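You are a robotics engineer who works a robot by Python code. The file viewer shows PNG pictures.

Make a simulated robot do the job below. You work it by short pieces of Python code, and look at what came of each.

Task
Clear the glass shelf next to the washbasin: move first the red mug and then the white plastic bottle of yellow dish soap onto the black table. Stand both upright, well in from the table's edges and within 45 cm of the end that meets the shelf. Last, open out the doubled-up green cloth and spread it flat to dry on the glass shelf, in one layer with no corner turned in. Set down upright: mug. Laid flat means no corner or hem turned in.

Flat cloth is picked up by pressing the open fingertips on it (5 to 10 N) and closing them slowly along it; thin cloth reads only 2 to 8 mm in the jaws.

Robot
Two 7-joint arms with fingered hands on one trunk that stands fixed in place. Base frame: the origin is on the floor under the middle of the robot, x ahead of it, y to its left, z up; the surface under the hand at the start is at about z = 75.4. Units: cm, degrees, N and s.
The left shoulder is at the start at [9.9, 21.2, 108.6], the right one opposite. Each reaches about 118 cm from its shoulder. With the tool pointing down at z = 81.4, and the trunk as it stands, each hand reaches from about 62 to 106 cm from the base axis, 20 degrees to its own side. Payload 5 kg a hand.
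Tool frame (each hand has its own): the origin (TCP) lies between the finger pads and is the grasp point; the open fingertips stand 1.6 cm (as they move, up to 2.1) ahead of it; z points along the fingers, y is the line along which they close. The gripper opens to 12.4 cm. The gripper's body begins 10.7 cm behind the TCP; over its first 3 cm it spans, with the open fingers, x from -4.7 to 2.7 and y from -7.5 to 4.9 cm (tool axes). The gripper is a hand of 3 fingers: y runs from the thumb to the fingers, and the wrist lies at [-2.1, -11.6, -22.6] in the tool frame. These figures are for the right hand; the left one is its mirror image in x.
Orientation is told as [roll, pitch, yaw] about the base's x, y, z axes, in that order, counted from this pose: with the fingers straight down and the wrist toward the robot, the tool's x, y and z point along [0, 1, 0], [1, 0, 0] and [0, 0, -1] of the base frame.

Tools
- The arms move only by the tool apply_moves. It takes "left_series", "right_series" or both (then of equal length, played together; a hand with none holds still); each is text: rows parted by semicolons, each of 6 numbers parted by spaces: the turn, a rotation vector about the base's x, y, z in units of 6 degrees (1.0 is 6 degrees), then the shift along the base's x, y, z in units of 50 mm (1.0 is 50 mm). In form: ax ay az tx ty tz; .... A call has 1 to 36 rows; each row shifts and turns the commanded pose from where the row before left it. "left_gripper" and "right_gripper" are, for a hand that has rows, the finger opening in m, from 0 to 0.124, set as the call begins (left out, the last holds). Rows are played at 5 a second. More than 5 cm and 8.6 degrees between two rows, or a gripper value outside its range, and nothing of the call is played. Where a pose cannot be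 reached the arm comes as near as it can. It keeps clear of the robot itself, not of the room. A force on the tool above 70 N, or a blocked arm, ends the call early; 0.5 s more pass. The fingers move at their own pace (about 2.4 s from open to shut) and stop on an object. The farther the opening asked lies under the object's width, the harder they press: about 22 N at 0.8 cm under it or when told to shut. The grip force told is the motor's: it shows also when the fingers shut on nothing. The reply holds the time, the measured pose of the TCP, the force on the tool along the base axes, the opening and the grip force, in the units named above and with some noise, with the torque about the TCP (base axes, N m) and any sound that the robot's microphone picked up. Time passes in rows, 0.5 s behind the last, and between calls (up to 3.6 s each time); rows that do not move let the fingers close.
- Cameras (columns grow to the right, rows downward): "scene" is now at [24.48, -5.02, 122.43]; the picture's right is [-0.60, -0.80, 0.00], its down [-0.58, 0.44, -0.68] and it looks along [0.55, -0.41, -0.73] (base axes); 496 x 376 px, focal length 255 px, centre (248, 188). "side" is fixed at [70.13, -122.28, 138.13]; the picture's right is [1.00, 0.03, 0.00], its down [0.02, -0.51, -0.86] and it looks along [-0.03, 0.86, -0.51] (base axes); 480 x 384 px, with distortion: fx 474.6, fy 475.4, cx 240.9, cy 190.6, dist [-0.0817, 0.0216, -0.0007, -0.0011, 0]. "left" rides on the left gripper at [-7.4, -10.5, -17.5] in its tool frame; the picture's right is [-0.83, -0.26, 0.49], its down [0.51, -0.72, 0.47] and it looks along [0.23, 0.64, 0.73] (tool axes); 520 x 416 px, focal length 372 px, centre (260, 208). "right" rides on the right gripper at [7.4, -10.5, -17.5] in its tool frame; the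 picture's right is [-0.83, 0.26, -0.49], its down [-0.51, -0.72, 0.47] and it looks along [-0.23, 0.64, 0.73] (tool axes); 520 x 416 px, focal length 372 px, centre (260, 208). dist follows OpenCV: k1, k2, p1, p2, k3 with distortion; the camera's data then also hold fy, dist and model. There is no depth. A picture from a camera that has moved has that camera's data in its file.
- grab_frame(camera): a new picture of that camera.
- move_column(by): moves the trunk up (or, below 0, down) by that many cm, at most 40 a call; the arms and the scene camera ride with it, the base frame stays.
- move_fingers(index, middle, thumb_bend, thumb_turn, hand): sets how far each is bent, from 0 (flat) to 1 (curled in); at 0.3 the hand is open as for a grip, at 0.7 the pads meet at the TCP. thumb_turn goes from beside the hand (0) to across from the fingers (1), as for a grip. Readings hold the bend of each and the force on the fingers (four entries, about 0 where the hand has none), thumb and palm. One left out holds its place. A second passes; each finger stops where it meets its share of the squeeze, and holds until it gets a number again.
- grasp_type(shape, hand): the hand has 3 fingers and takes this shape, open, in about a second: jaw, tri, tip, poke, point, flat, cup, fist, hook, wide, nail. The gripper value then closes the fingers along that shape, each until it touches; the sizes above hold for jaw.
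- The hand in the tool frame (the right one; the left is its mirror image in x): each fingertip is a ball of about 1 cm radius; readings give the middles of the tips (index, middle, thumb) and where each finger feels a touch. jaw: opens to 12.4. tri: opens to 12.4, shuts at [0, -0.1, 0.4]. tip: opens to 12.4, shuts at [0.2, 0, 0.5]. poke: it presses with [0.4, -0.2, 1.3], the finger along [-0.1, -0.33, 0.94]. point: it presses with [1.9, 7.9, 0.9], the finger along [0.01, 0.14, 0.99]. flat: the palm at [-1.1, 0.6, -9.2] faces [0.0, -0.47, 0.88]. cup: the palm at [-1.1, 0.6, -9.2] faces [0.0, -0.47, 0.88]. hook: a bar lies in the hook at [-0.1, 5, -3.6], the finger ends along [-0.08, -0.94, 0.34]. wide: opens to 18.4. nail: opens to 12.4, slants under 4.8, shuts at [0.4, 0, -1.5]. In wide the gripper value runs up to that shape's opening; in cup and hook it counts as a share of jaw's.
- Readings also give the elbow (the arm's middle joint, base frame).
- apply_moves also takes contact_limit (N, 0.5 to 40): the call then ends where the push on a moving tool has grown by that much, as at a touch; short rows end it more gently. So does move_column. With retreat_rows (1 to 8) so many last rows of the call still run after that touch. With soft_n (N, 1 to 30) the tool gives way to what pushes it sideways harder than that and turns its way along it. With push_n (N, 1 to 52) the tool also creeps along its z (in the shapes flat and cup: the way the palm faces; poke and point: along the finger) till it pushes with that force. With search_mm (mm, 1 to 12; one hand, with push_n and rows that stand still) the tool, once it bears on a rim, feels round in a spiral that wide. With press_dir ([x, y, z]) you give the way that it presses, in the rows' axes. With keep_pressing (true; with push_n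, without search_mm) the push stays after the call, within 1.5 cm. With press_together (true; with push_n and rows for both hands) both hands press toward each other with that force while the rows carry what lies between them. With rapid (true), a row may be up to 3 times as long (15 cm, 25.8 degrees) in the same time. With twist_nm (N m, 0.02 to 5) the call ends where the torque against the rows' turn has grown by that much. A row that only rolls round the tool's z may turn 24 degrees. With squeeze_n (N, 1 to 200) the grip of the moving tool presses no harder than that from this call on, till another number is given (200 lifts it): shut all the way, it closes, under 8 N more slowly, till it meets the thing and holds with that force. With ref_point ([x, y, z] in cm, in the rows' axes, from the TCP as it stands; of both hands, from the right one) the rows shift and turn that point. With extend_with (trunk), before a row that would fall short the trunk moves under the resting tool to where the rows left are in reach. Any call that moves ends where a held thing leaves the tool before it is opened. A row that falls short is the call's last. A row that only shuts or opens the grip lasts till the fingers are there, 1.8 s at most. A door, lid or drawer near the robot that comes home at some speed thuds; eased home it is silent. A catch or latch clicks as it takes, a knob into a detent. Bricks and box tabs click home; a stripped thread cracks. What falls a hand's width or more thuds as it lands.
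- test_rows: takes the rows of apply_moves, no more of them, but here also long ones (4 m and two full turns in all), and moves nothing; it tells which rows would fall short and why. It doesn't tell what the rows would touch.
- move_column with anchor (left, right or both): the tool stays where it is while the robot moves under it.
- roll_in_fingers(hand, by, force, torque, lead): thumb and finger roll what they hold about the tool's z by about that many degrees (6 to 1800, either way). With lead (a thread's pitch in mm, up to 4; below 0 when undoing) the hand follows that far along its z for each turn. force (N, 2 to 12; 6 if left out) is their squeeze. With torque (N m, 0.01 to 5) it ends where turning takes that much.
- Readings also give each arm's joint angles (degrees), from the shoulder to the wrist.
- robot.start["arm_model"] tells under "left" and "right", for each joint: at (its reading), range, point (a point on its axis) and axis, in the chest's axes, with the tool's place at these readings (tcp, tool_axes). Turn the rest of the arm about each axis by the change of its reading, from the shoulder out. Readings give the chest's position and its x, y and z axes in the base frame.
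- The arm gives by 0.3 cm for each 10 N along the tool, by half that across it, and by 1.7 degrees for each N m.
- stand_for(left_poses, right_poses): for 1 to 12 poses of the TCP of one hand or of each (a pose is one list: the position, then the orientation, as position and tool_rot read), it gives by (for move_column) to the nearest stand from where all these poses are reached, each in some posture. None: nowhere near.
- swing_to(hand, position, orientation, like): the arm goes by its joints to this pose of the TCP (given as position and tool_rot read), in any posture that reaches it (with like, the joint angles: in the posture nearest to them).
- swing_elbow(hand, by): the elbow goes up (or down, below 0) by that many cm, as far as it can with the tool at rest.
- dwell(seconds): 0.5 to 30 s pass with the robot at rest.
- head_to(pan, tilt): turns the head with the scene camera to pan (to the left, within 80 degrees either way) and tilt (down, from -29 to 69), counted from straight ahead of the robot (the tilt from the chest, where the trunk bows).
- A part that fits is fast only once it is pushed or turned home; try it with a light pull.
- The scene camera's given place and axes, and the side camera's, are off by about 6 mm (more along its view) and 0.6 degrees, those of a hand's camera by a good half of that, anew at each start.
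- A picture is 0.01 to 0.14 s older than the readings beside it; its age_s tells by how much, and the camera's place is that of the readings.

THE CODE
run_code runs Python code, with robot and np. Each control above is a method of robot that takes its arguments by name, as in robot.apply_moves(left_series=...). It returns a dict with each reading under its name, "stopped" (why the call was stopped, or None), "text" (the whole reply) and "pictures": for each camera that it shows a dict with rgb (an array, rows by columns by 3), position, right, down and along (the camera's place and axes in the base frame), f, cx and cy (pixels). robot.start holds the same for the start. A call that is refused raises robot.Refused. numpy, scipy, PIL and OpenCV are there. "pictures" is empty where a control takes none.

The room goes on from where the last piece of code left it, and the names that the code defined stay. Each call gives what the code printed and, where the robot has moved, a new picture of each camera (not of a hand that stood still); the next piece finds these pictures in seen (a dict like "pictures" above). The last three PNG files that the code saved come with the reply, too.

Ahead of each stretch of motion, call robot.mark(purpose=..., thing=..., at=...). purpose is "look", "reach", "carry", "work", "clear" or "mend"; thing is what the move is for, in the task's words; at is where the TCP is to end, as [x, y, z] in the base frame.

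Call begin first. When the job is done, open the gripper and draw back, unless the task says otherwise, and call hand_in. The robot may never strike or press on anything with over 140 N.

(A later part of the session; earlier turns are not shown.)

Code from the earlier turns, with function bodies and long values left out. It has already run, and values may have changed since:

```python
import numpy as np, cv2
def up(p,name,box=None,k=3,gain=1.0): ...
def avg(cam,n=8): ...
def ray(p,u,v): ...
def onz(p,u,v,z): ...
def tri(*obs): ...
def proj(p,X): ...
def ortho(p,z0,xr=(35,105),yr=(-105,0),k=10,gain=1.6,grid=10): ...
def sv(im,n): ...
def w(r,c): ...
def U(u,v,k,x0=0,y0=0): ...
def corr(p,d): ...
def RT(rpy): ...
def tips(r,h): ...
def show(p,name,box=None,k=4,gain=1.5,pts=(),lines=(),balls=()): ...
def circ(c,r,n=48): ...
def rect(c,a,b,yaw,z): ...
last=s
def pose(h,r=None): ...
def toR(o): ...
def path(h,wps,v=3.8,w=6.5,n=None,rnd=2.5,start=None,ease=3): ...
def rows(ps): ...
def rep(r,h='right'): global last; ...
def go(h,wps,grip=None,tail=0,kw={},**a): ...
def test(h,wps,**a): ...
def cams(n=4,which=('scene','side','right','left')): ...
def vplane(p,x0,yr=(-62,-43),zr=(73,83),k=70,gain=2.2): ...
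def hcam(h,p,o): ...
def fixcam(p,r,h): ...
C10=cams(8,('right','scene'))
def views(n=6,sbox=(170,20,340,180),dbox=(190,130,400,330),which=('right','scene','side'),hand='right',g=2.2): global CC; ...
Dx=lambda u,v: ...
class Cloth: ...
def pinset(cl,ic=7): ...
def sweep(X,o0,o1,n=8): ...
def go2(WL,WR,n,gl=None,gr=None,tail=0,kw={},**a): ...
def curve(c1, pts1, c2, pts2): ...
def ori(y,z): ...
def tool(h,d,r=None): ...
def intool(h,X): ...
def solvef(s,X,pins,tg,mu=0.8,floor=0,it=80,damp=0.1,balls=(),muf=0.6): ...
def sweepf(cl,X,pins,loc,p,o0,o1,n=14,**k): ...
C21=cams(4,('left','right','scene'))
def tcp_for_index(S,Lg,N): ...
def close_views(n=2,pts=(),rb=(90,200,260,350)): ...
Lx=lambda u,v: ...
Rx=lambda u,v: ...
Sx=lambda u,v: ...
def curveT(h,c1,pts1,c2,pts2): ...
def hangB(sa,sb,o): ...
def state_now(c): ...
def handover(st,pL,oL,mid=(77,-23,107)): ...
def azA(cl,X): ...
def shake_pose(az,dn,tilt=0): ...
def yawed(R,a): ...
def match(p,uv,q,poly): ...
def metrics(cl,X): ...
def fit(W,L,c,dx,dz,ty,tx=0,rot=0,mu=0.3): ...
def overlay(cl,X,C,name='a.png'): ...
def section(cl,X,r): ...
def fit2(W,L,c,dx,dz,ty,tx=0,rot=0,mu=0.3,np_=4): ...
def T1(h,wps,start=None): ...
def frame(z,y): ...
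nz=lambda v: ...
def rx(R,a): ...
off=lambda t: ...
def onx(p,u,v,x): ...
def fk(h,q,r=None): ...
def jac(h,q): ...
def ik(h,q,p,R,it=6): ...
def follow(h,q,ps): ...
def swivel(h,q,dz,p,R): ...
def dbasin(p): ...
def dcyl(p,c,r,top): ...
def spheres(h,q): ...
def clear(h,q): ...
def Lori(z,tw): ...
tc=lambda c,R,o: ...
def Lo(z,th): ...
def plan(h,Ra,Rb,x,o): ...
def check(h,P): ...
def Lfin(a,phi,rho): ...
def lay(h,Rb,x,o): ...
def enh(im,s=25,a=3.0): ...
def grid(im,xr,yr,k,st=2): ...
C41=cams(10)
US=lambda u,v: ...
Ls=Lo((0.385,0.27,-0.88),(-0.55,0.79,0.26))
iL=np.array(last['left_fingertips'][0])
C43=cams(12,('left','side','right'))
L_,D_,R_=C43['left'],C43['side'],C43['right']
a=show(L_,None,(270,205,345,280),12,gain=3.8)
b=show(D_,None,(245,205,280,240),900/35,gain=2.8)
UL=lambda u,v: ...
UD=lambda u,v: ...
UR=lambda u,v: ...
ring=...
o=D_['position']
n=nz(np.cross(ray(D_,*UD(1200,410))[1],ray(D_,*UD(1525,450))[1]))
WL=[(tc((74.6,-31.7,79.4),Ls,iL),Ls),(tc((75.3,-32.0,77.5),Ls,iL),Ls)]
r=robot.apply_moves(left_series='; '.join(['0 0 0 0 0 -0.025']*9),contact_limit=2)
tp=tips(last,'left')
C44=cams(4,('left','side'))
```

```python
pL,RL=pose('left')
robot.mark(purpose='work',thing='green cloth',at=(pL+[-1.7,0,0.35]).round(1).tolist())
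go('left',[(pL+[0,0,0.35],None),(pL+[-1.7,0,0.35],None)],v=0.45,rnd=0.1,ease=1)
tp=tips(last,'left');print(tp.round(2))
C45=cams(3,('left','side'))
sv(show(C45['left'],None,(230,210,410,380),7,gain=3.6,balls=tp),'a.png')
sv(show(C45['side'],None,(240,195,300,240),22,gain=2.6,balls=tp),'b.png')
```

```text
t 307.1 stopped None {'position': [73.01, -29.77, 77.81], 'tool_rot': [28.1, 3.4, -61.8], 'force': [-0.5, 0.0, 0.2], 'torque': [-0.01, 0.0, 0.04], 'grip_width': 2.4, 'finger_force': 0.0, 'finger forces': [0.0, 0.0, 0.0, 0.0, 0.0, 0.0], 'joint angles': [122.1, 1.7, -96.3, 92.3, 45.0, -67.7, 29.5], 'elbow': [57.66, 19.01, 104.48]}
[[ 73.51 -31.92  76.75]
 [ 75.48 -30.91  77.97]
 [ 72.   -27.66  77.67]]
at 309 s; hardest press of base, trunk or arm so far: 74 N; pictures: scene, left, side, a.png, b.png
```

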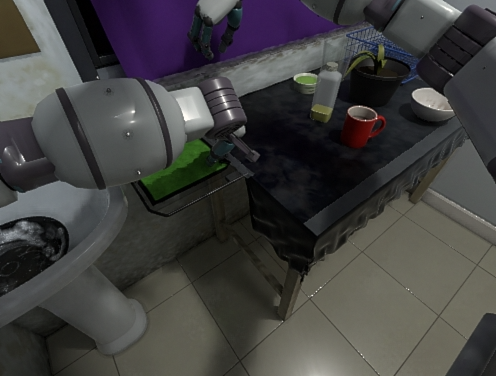

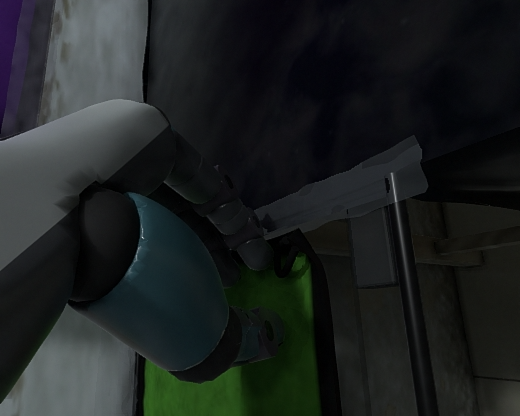

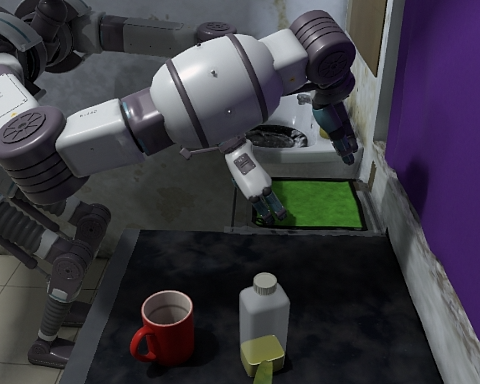

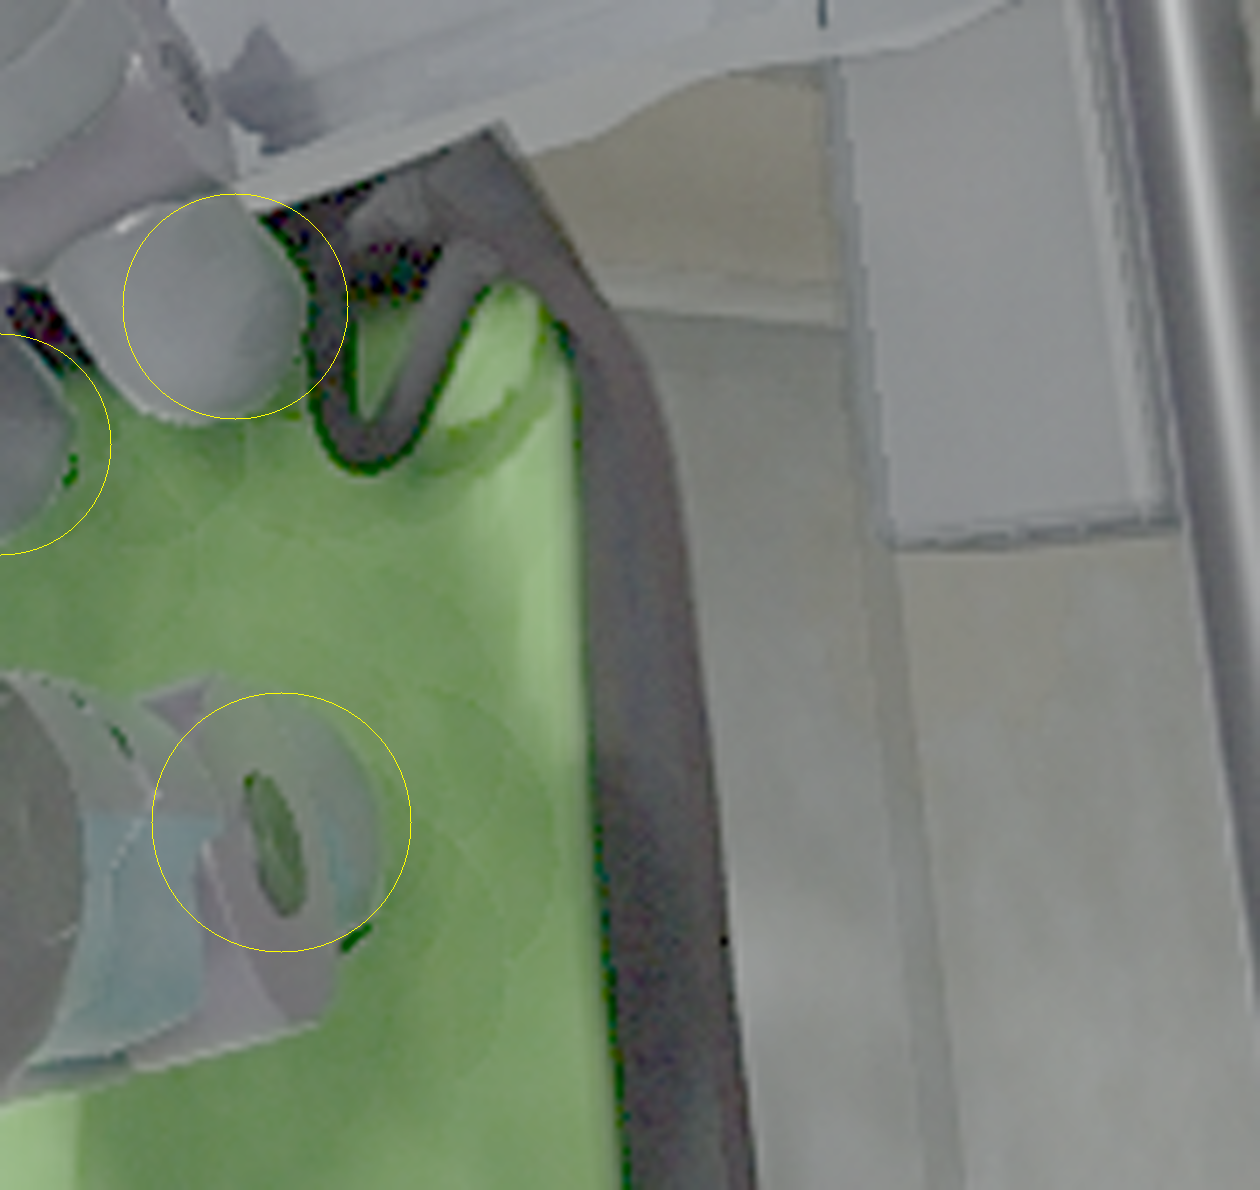

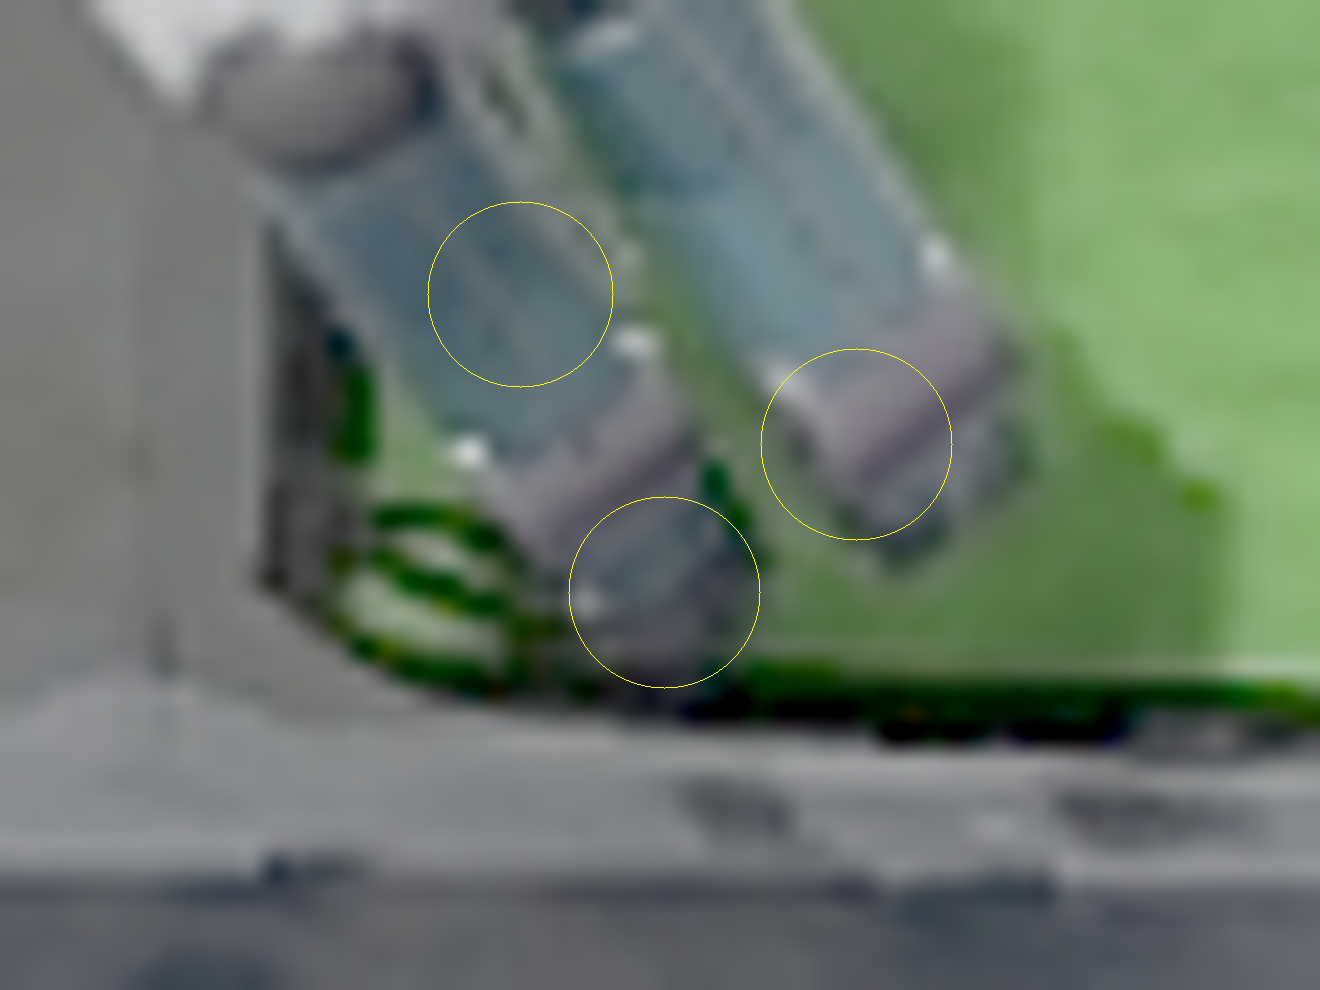

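```python
C46=cams(12,('left','side','scene','right'));L_,D_,S_,R_=C46['left'],C46['side'],C46['scene'],C46['right']
a=show(L_,None,(255,215,330,290),12,gain=3.8);b=show(D_,None,(245,205,280,240),900/35,gain=2.8)
sv(np.hstack([a[:898],b[:898]]),'a.png')
a=show(R_,None,(0,85,60,145),15,gain=3);b=show(S_,None,(208,145,243,180),900/35,gain=3)
sv(np.hstack([a[:898],b[:898]]),'b.png')
```

```text
at 309 s; hardest press of base, trunk or arm so far: 74 N; pictures: a.png, b.png
```

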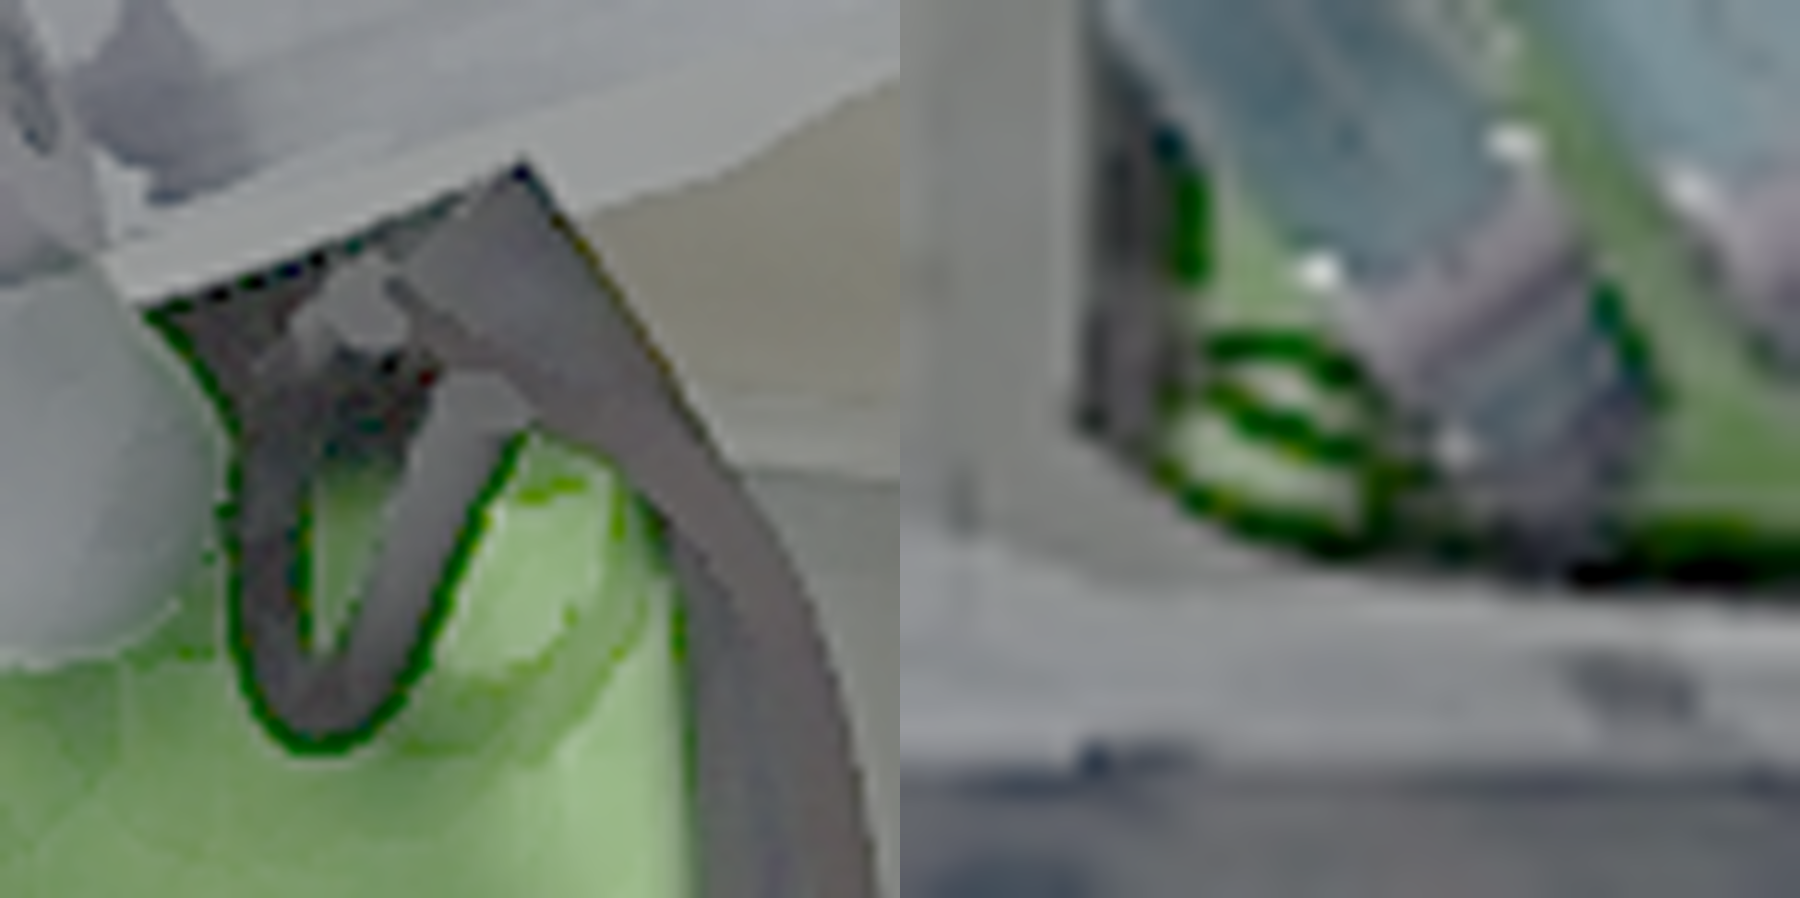

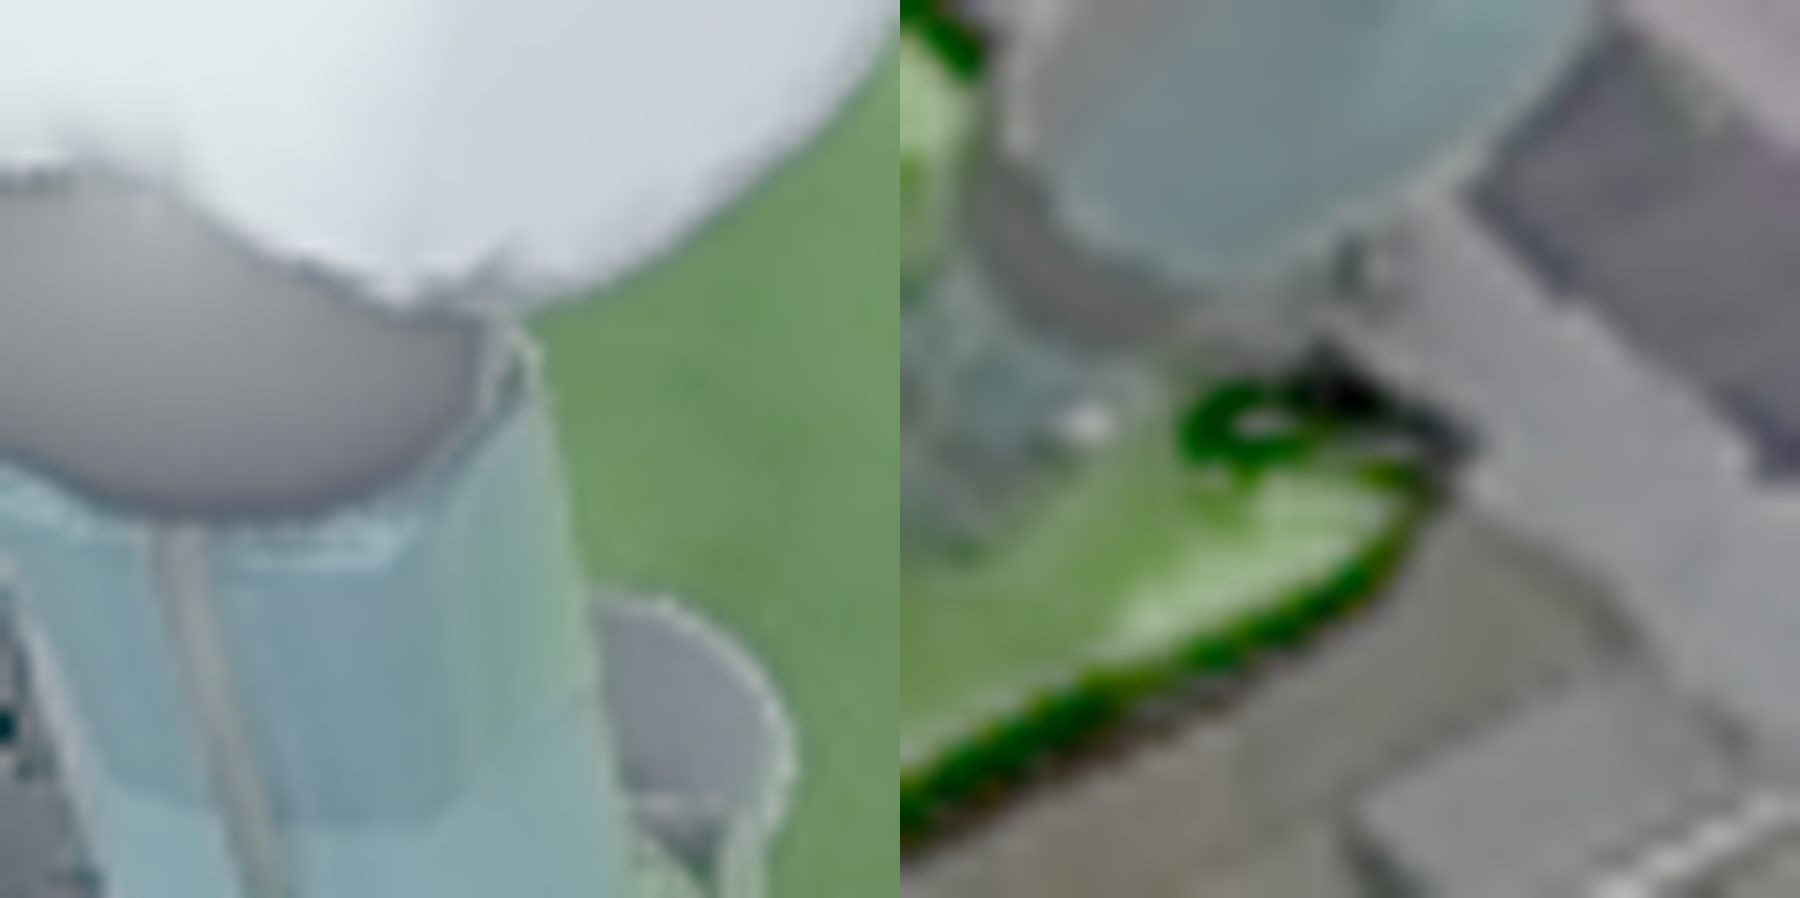

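```python
UL=lambda u,v:U(u,v,12,255,215);UD=lambda u,v:U(u-900,v,900/35,245,205);US=lambda u,v:U(u-900,v,900/35,208,145)
print('tip',tri((L_,*UL(522,165)),(D_,*UD(1085,420)),(S_,*US(1472,440))))
print('leg1',tri((L_,*UL(350,295)),(D_,*UD(1205,395))));print('leg2',tri((L_,*UL(480,400)),(D_,*UD(1210,345))))
legA=[UL(*q) for q in [(350,295),(290,400),(270,520),(275,650),(320,715)]];legB=[UL(*q) for q in [(480,400),(440,520),(390,640),(320,715)]]
for q in [(1270,425),(1340,450),(1385,480)]: print('A',q,match(D_,UD(*q),L_,legA))
for q in [(1290,345),(1345,370),(1380,420)]: print('B',q,match(D_,UD(*q),L_,legB))
print('end',tri((L_,*UL(320,720)),(S_,*US(1195,437))))
for q in [(660,370),(760,510),(830,650),(875,890),(150,310),(350,240)]: print(q,onz(L_,*UL(*q),75.8).round(2))
print(tc((0,0,0),pose('left')[1],-iL)+pose('left')[0])
sv(np.hstack([show(C10['right'],None,(60,310,180,416),8,gain=3.2),show(C21['right'],None,(125,245,205,316),848/71,gain=3.2)[:848]]),'a.png')
```

```text
tip (array([ 69.53, -32.41,  77.22]), [0.24, 0.15, 0.27])
leg1 (array([ 70.52, -32.26,  77.43]), [0.11, 0.11])
leg2 (array([ 70.35, -31.6 ,  77.23]), [0.21, 0.21])
A (1270, 425) (array([ 71.04, -32.34,  77.09]), 0.02, 0.0)
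A (1340, 450) (array([ 71.66, -32.26,  76.77]), 0.0, 0.4)
A (1385, 480) (array([ 72.07, -32.28,  76.48]), 0.0, 0.54)
B (1290, 345) (array([ 71.21, -30.74,  76.87]), 0.0, 2.02)
B (1345, 370) (array([ 71.71, -30.71,  76.59]), 0.0, 2.32)
B (1380, 420) (array([ 72.03, -30.87,  76.16]), 0.0, 2.02)
end (array([ 72.67, -30.55,  76.03]), [0.05, 0.05])
(660, 370) [ 70.38 -31.95  75.8 ]
(760, 510) [ 69.81 -31.21  75.8 ]
(830, 650) [ 69.45 -30.53  75.8 ]
(875, 890) [ 69.31 -29.47  75.8 ]
(150, 310) [ 74.27 -32.95  75.8 ]
(350, 240) [ 72.57 -33.    75.8 ]
[ 73.59765517 -31.87712053  76.81435725]
at 309 s; hardest press of base, trunk or arm so far: 74 N; pictures: a.png
```

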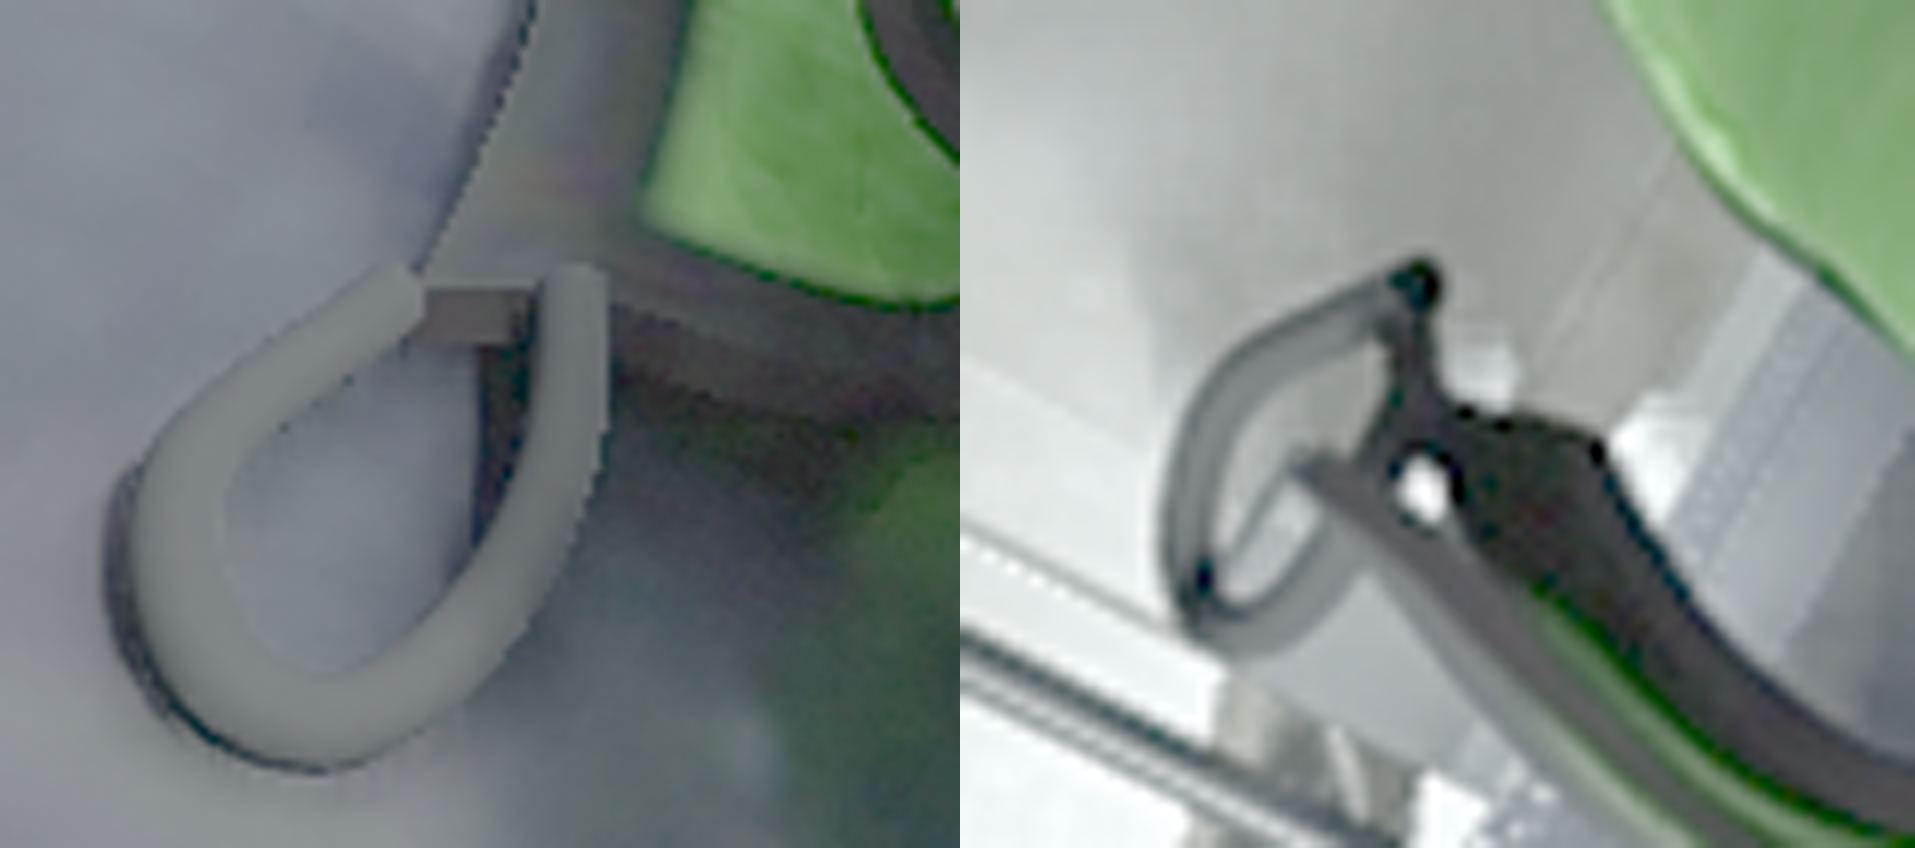

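```python
pL,RL=pose('left')
robot.mark(purpose='work',thing='green cloth',at=(pL+[-1.5,0.35,1.5]).round(1).tolist())
go('left',[(pL+[-0.6,0.25,0.5],None),(pL+[-1.5,0.35,1.5],None)],v=0.45,rnd=0.2,ease=1)
tp=tips(last,'left');print(tp.round(2))
C47=cams(3,('left','side'))
sv(show(C47['left'],None,(230,210,410,380),7,gain=3.6,balls=tp),'a.png')
sv(show(C47['side'],None,(240,195,300,240),22,gain=2.6,balls=tp),'b.png')
```

```text
t 310.5 stopped None {'position': [71.59, -29.49, 79.36], 'tool_rot': [28.1, 3.4, -61.8], 'force': [-0.7, 0.5, 0.3], 'torque': [0.0, 0.01, 0.02], 'grip_width': 2.4, 'finger_force': 0.1, 'finger forces': [0.1, 0.0, 0.1, 0.1, 0.1, 0.1], 'joint angles': [122.8, 2.3, -95.4, 95.1, 45.4, -69.8, 30.4], 'elbow': [57.83, 19.52, 105.26]}
[[ 72.09 -31.64  78.3 ]
 [ 74.06 -30.63  79.52]
 [ 70.58 -27.38  79.22]]
at 311 s; hardest press of base, trunk or arm so far: 74 N; pictures: scene, left, side, a.png, b.png
```

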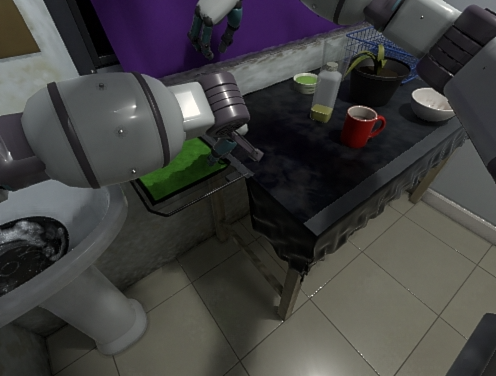

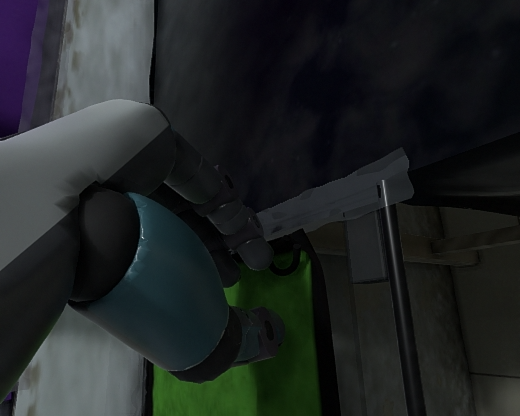

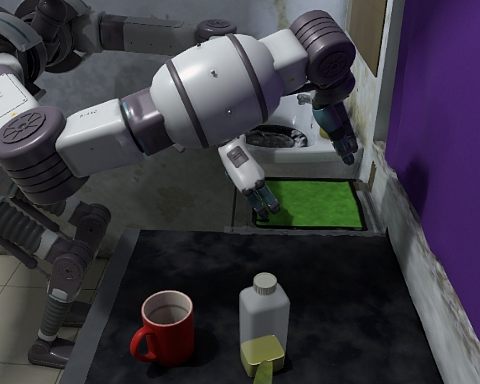

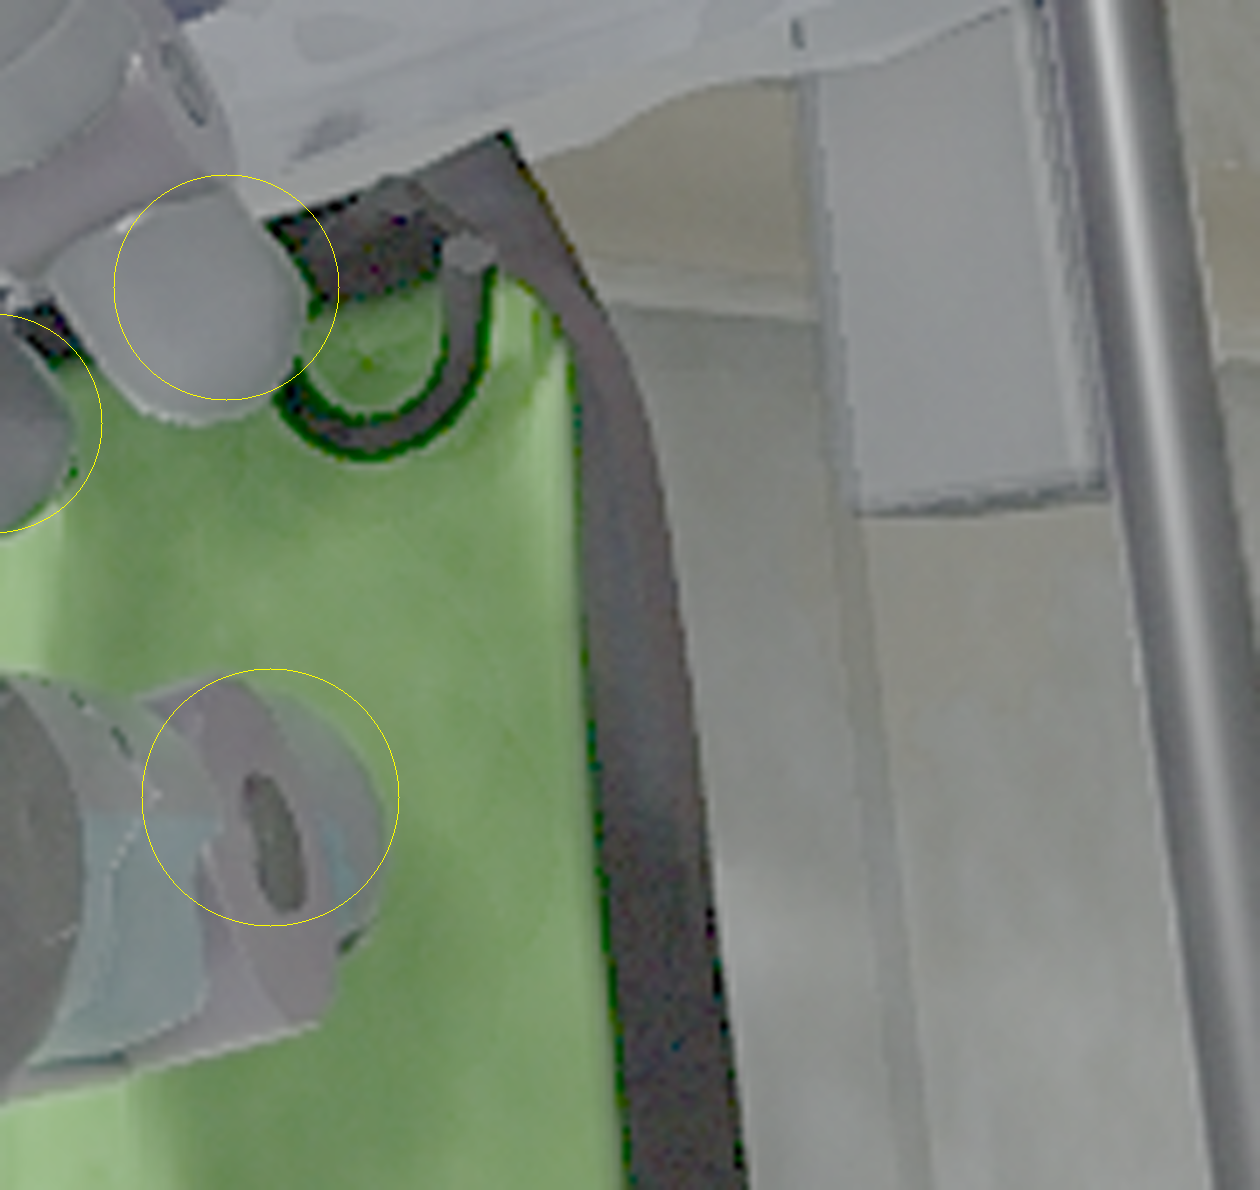

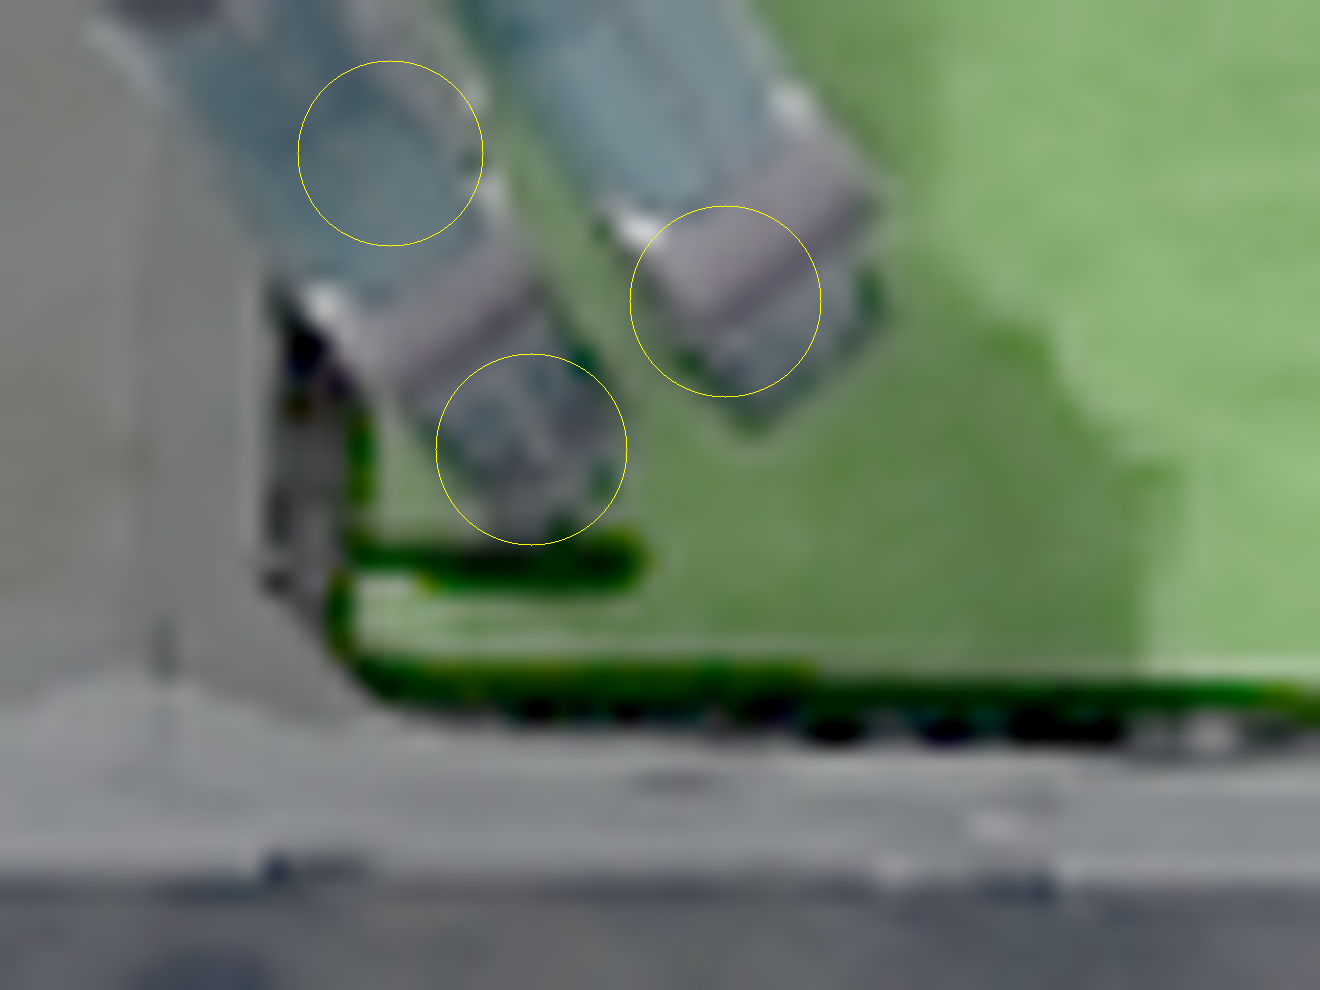

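```python
iL=np.array([-0.82,2.17,0.52]);pL,RL=pose('left')
WL=[(tc((71.9,-31.3,77.45),Ls,iL),Ls),(tc((70.6,-32.0,77.25),Ls,iL),Ls),(tc((69.6,-32.6,77.15),Ls,iL),Ls)]
robot.mark(purpose='work',thing='green cloth',at=WL[-1][0].round(1).tolist())
go('left',WL,v=0.5,rnd=0.2,ease=1)
tp=tips(last,'left');print(tp.round(2))
C48=cams(3,('left','side'))
sv(show(C48['left'],None,(210,210,390,380),7,gain=3.6,balls=tp),'a.png')
sv(show(C48['side'],None,(225,195,295,240),20,gain=2.6,balls=tp),'b.png')
```

```text
t 312.6 stopped None {'position': [68.86, -30.57, 78.24], 'tool_rot': [28.1, 3.5, -61.2], 'force': [0.1, 0.4, 0.3], 'torque': [0.01, -0.02, 0.0], 'grip_width': 2.4, 'finger_force': 0.0, 'finger forces': [0.0, 0.0, 0.0, 0.0, 0.0, 0.1], 'joint angles': [122.1, 0.9, -96.3, 96.9, 43.7, -71.8, 33.9], 'elbow': [57.88, 18.48, 104.97]}
[[ 69.39 -32.56  77.24]
 [ 71.34 -31.69  78.39]
 [ 67.82 -28.47  78.1 ]]
at 313 s; hardest press of base, trunk or arm so far: 74 N; pictures: scene, left, side, a.png, b.png
```

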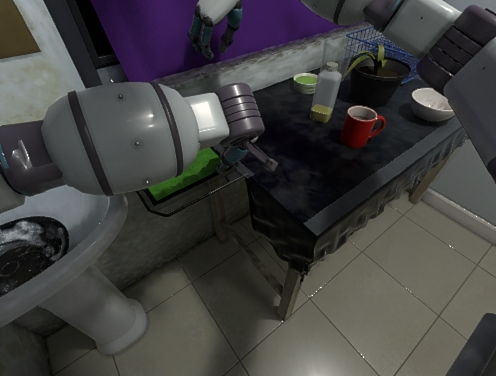

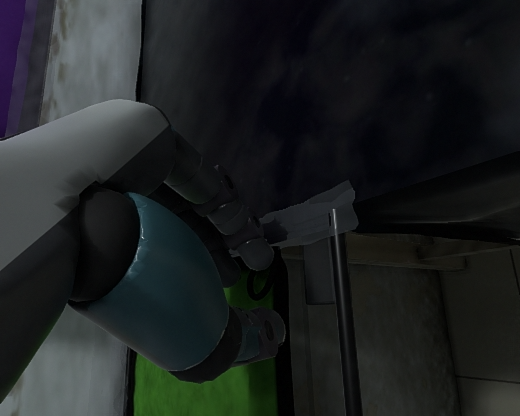

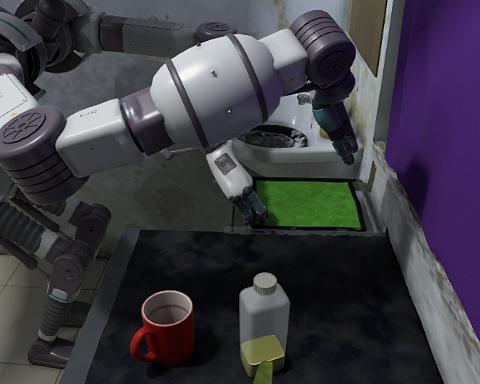

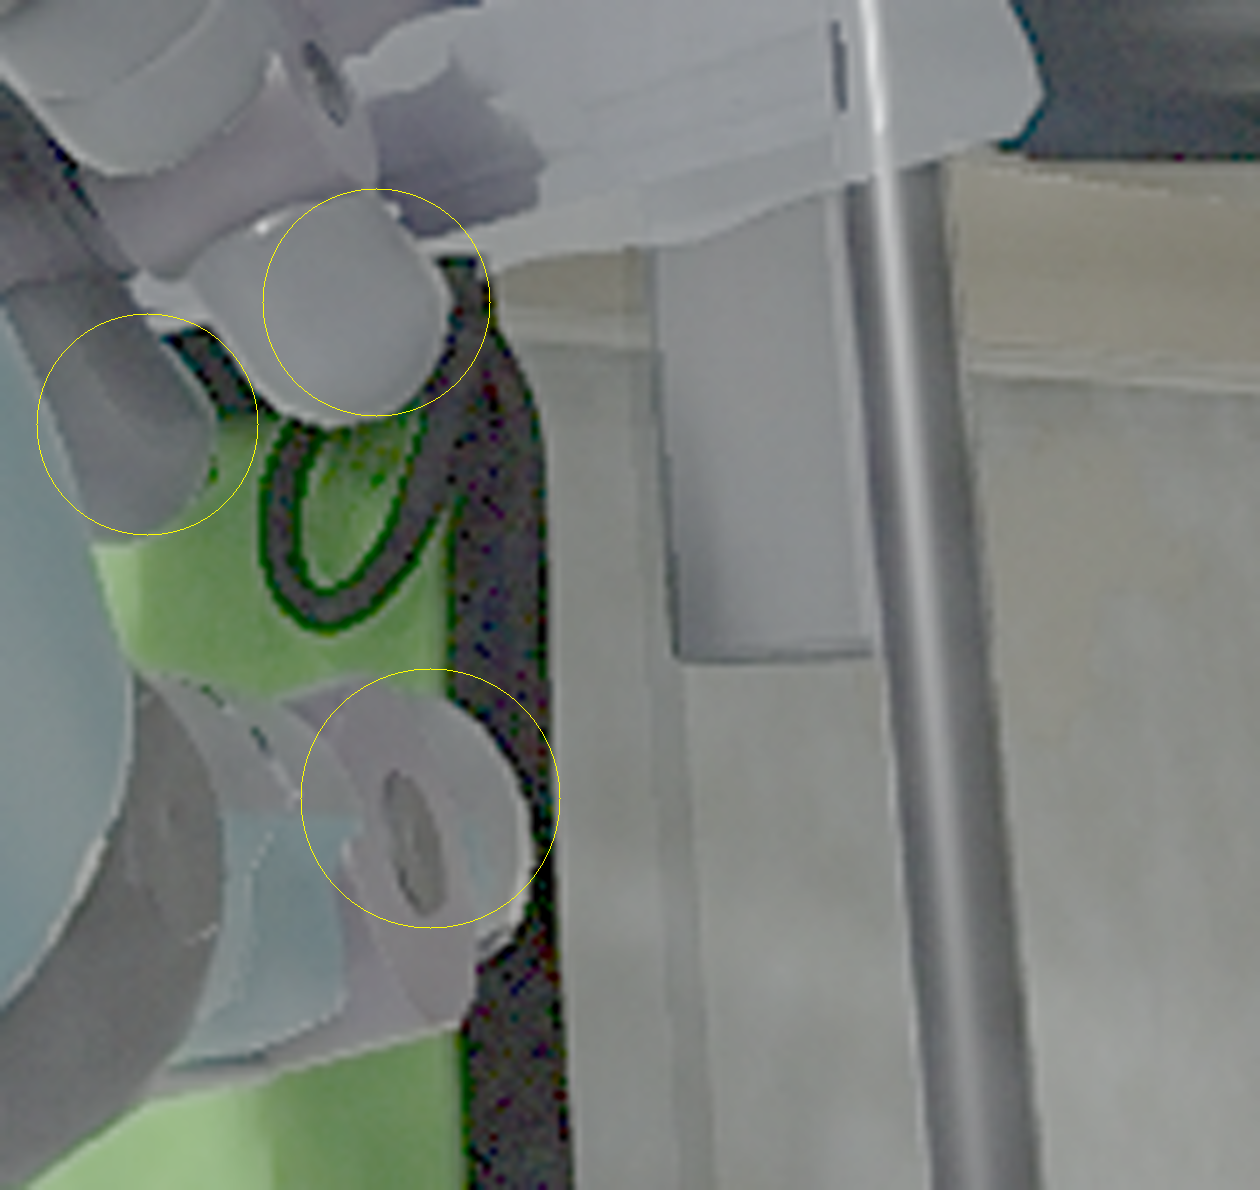

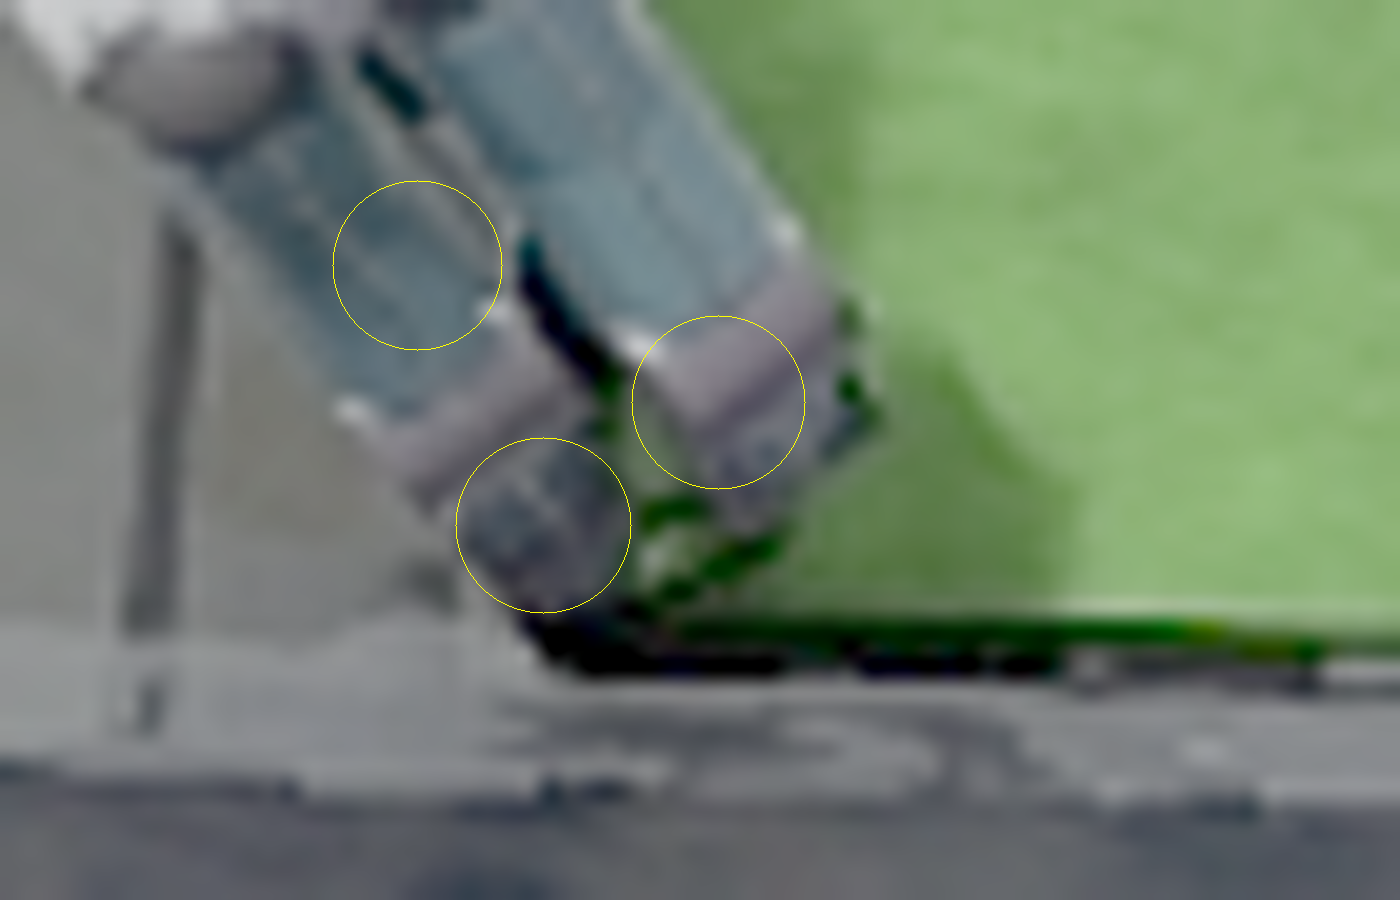

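```python
C49=cams(14,('left','side','scene','right'));L_,D_,S_,R_=C49['left'],C49['side'],C49['scene'],C49['right']
a=show(L_,None,(230,230,305,305),12,gain=4.2);b=show(S_,None,(208,148,243,183),900/35,gain=3)
sv(np.hstack([a[:898],b[:898]]),'a.png');sv(show(R_,None,(0,70,80,150),12,gain=3),'b.png')
UL=lambda u,v:U(u,v,7,210,210)
for q in [(475,258),(500,320),(540,420),(548,600),(570,1150),(165,335),(325,615)]: print(q,onz(L_,*UL(*q),75.8).round(2),onz(L_,*UL(*q),76.3).round(2))
```

```text
(475, 258) [ 69.76 -33.11  75.8 ] [ 69.15 -32.98  76.3 ]
(500, 320) [ 69.45 -32.5   75.8 ] [ 68.85 -32.38  76.3 ]
(540, 420) [ 68.97 -31.54  75.8 ] [ 68.38 -31.46  76.3 ]
(548, 600) [ 69.  -30.   75.8] [ 68.41 -29.97  76.3 ]
(570, 1150) [ 69.11 -25.58  75.8 ] [ 68.52 -25.7   76.3 ]
(165, 335) [ 75.11 -33.13  75.8 ] [ 74.32 -33.    76.3 ]
(325, 615) [ 72.32 -30.04  75.8 ] [ 71.62 -30.01  76.3 ]
at 313 s; hardest press of base, trunk or arm so far: 74 N; pictures: a.png, b.png
```

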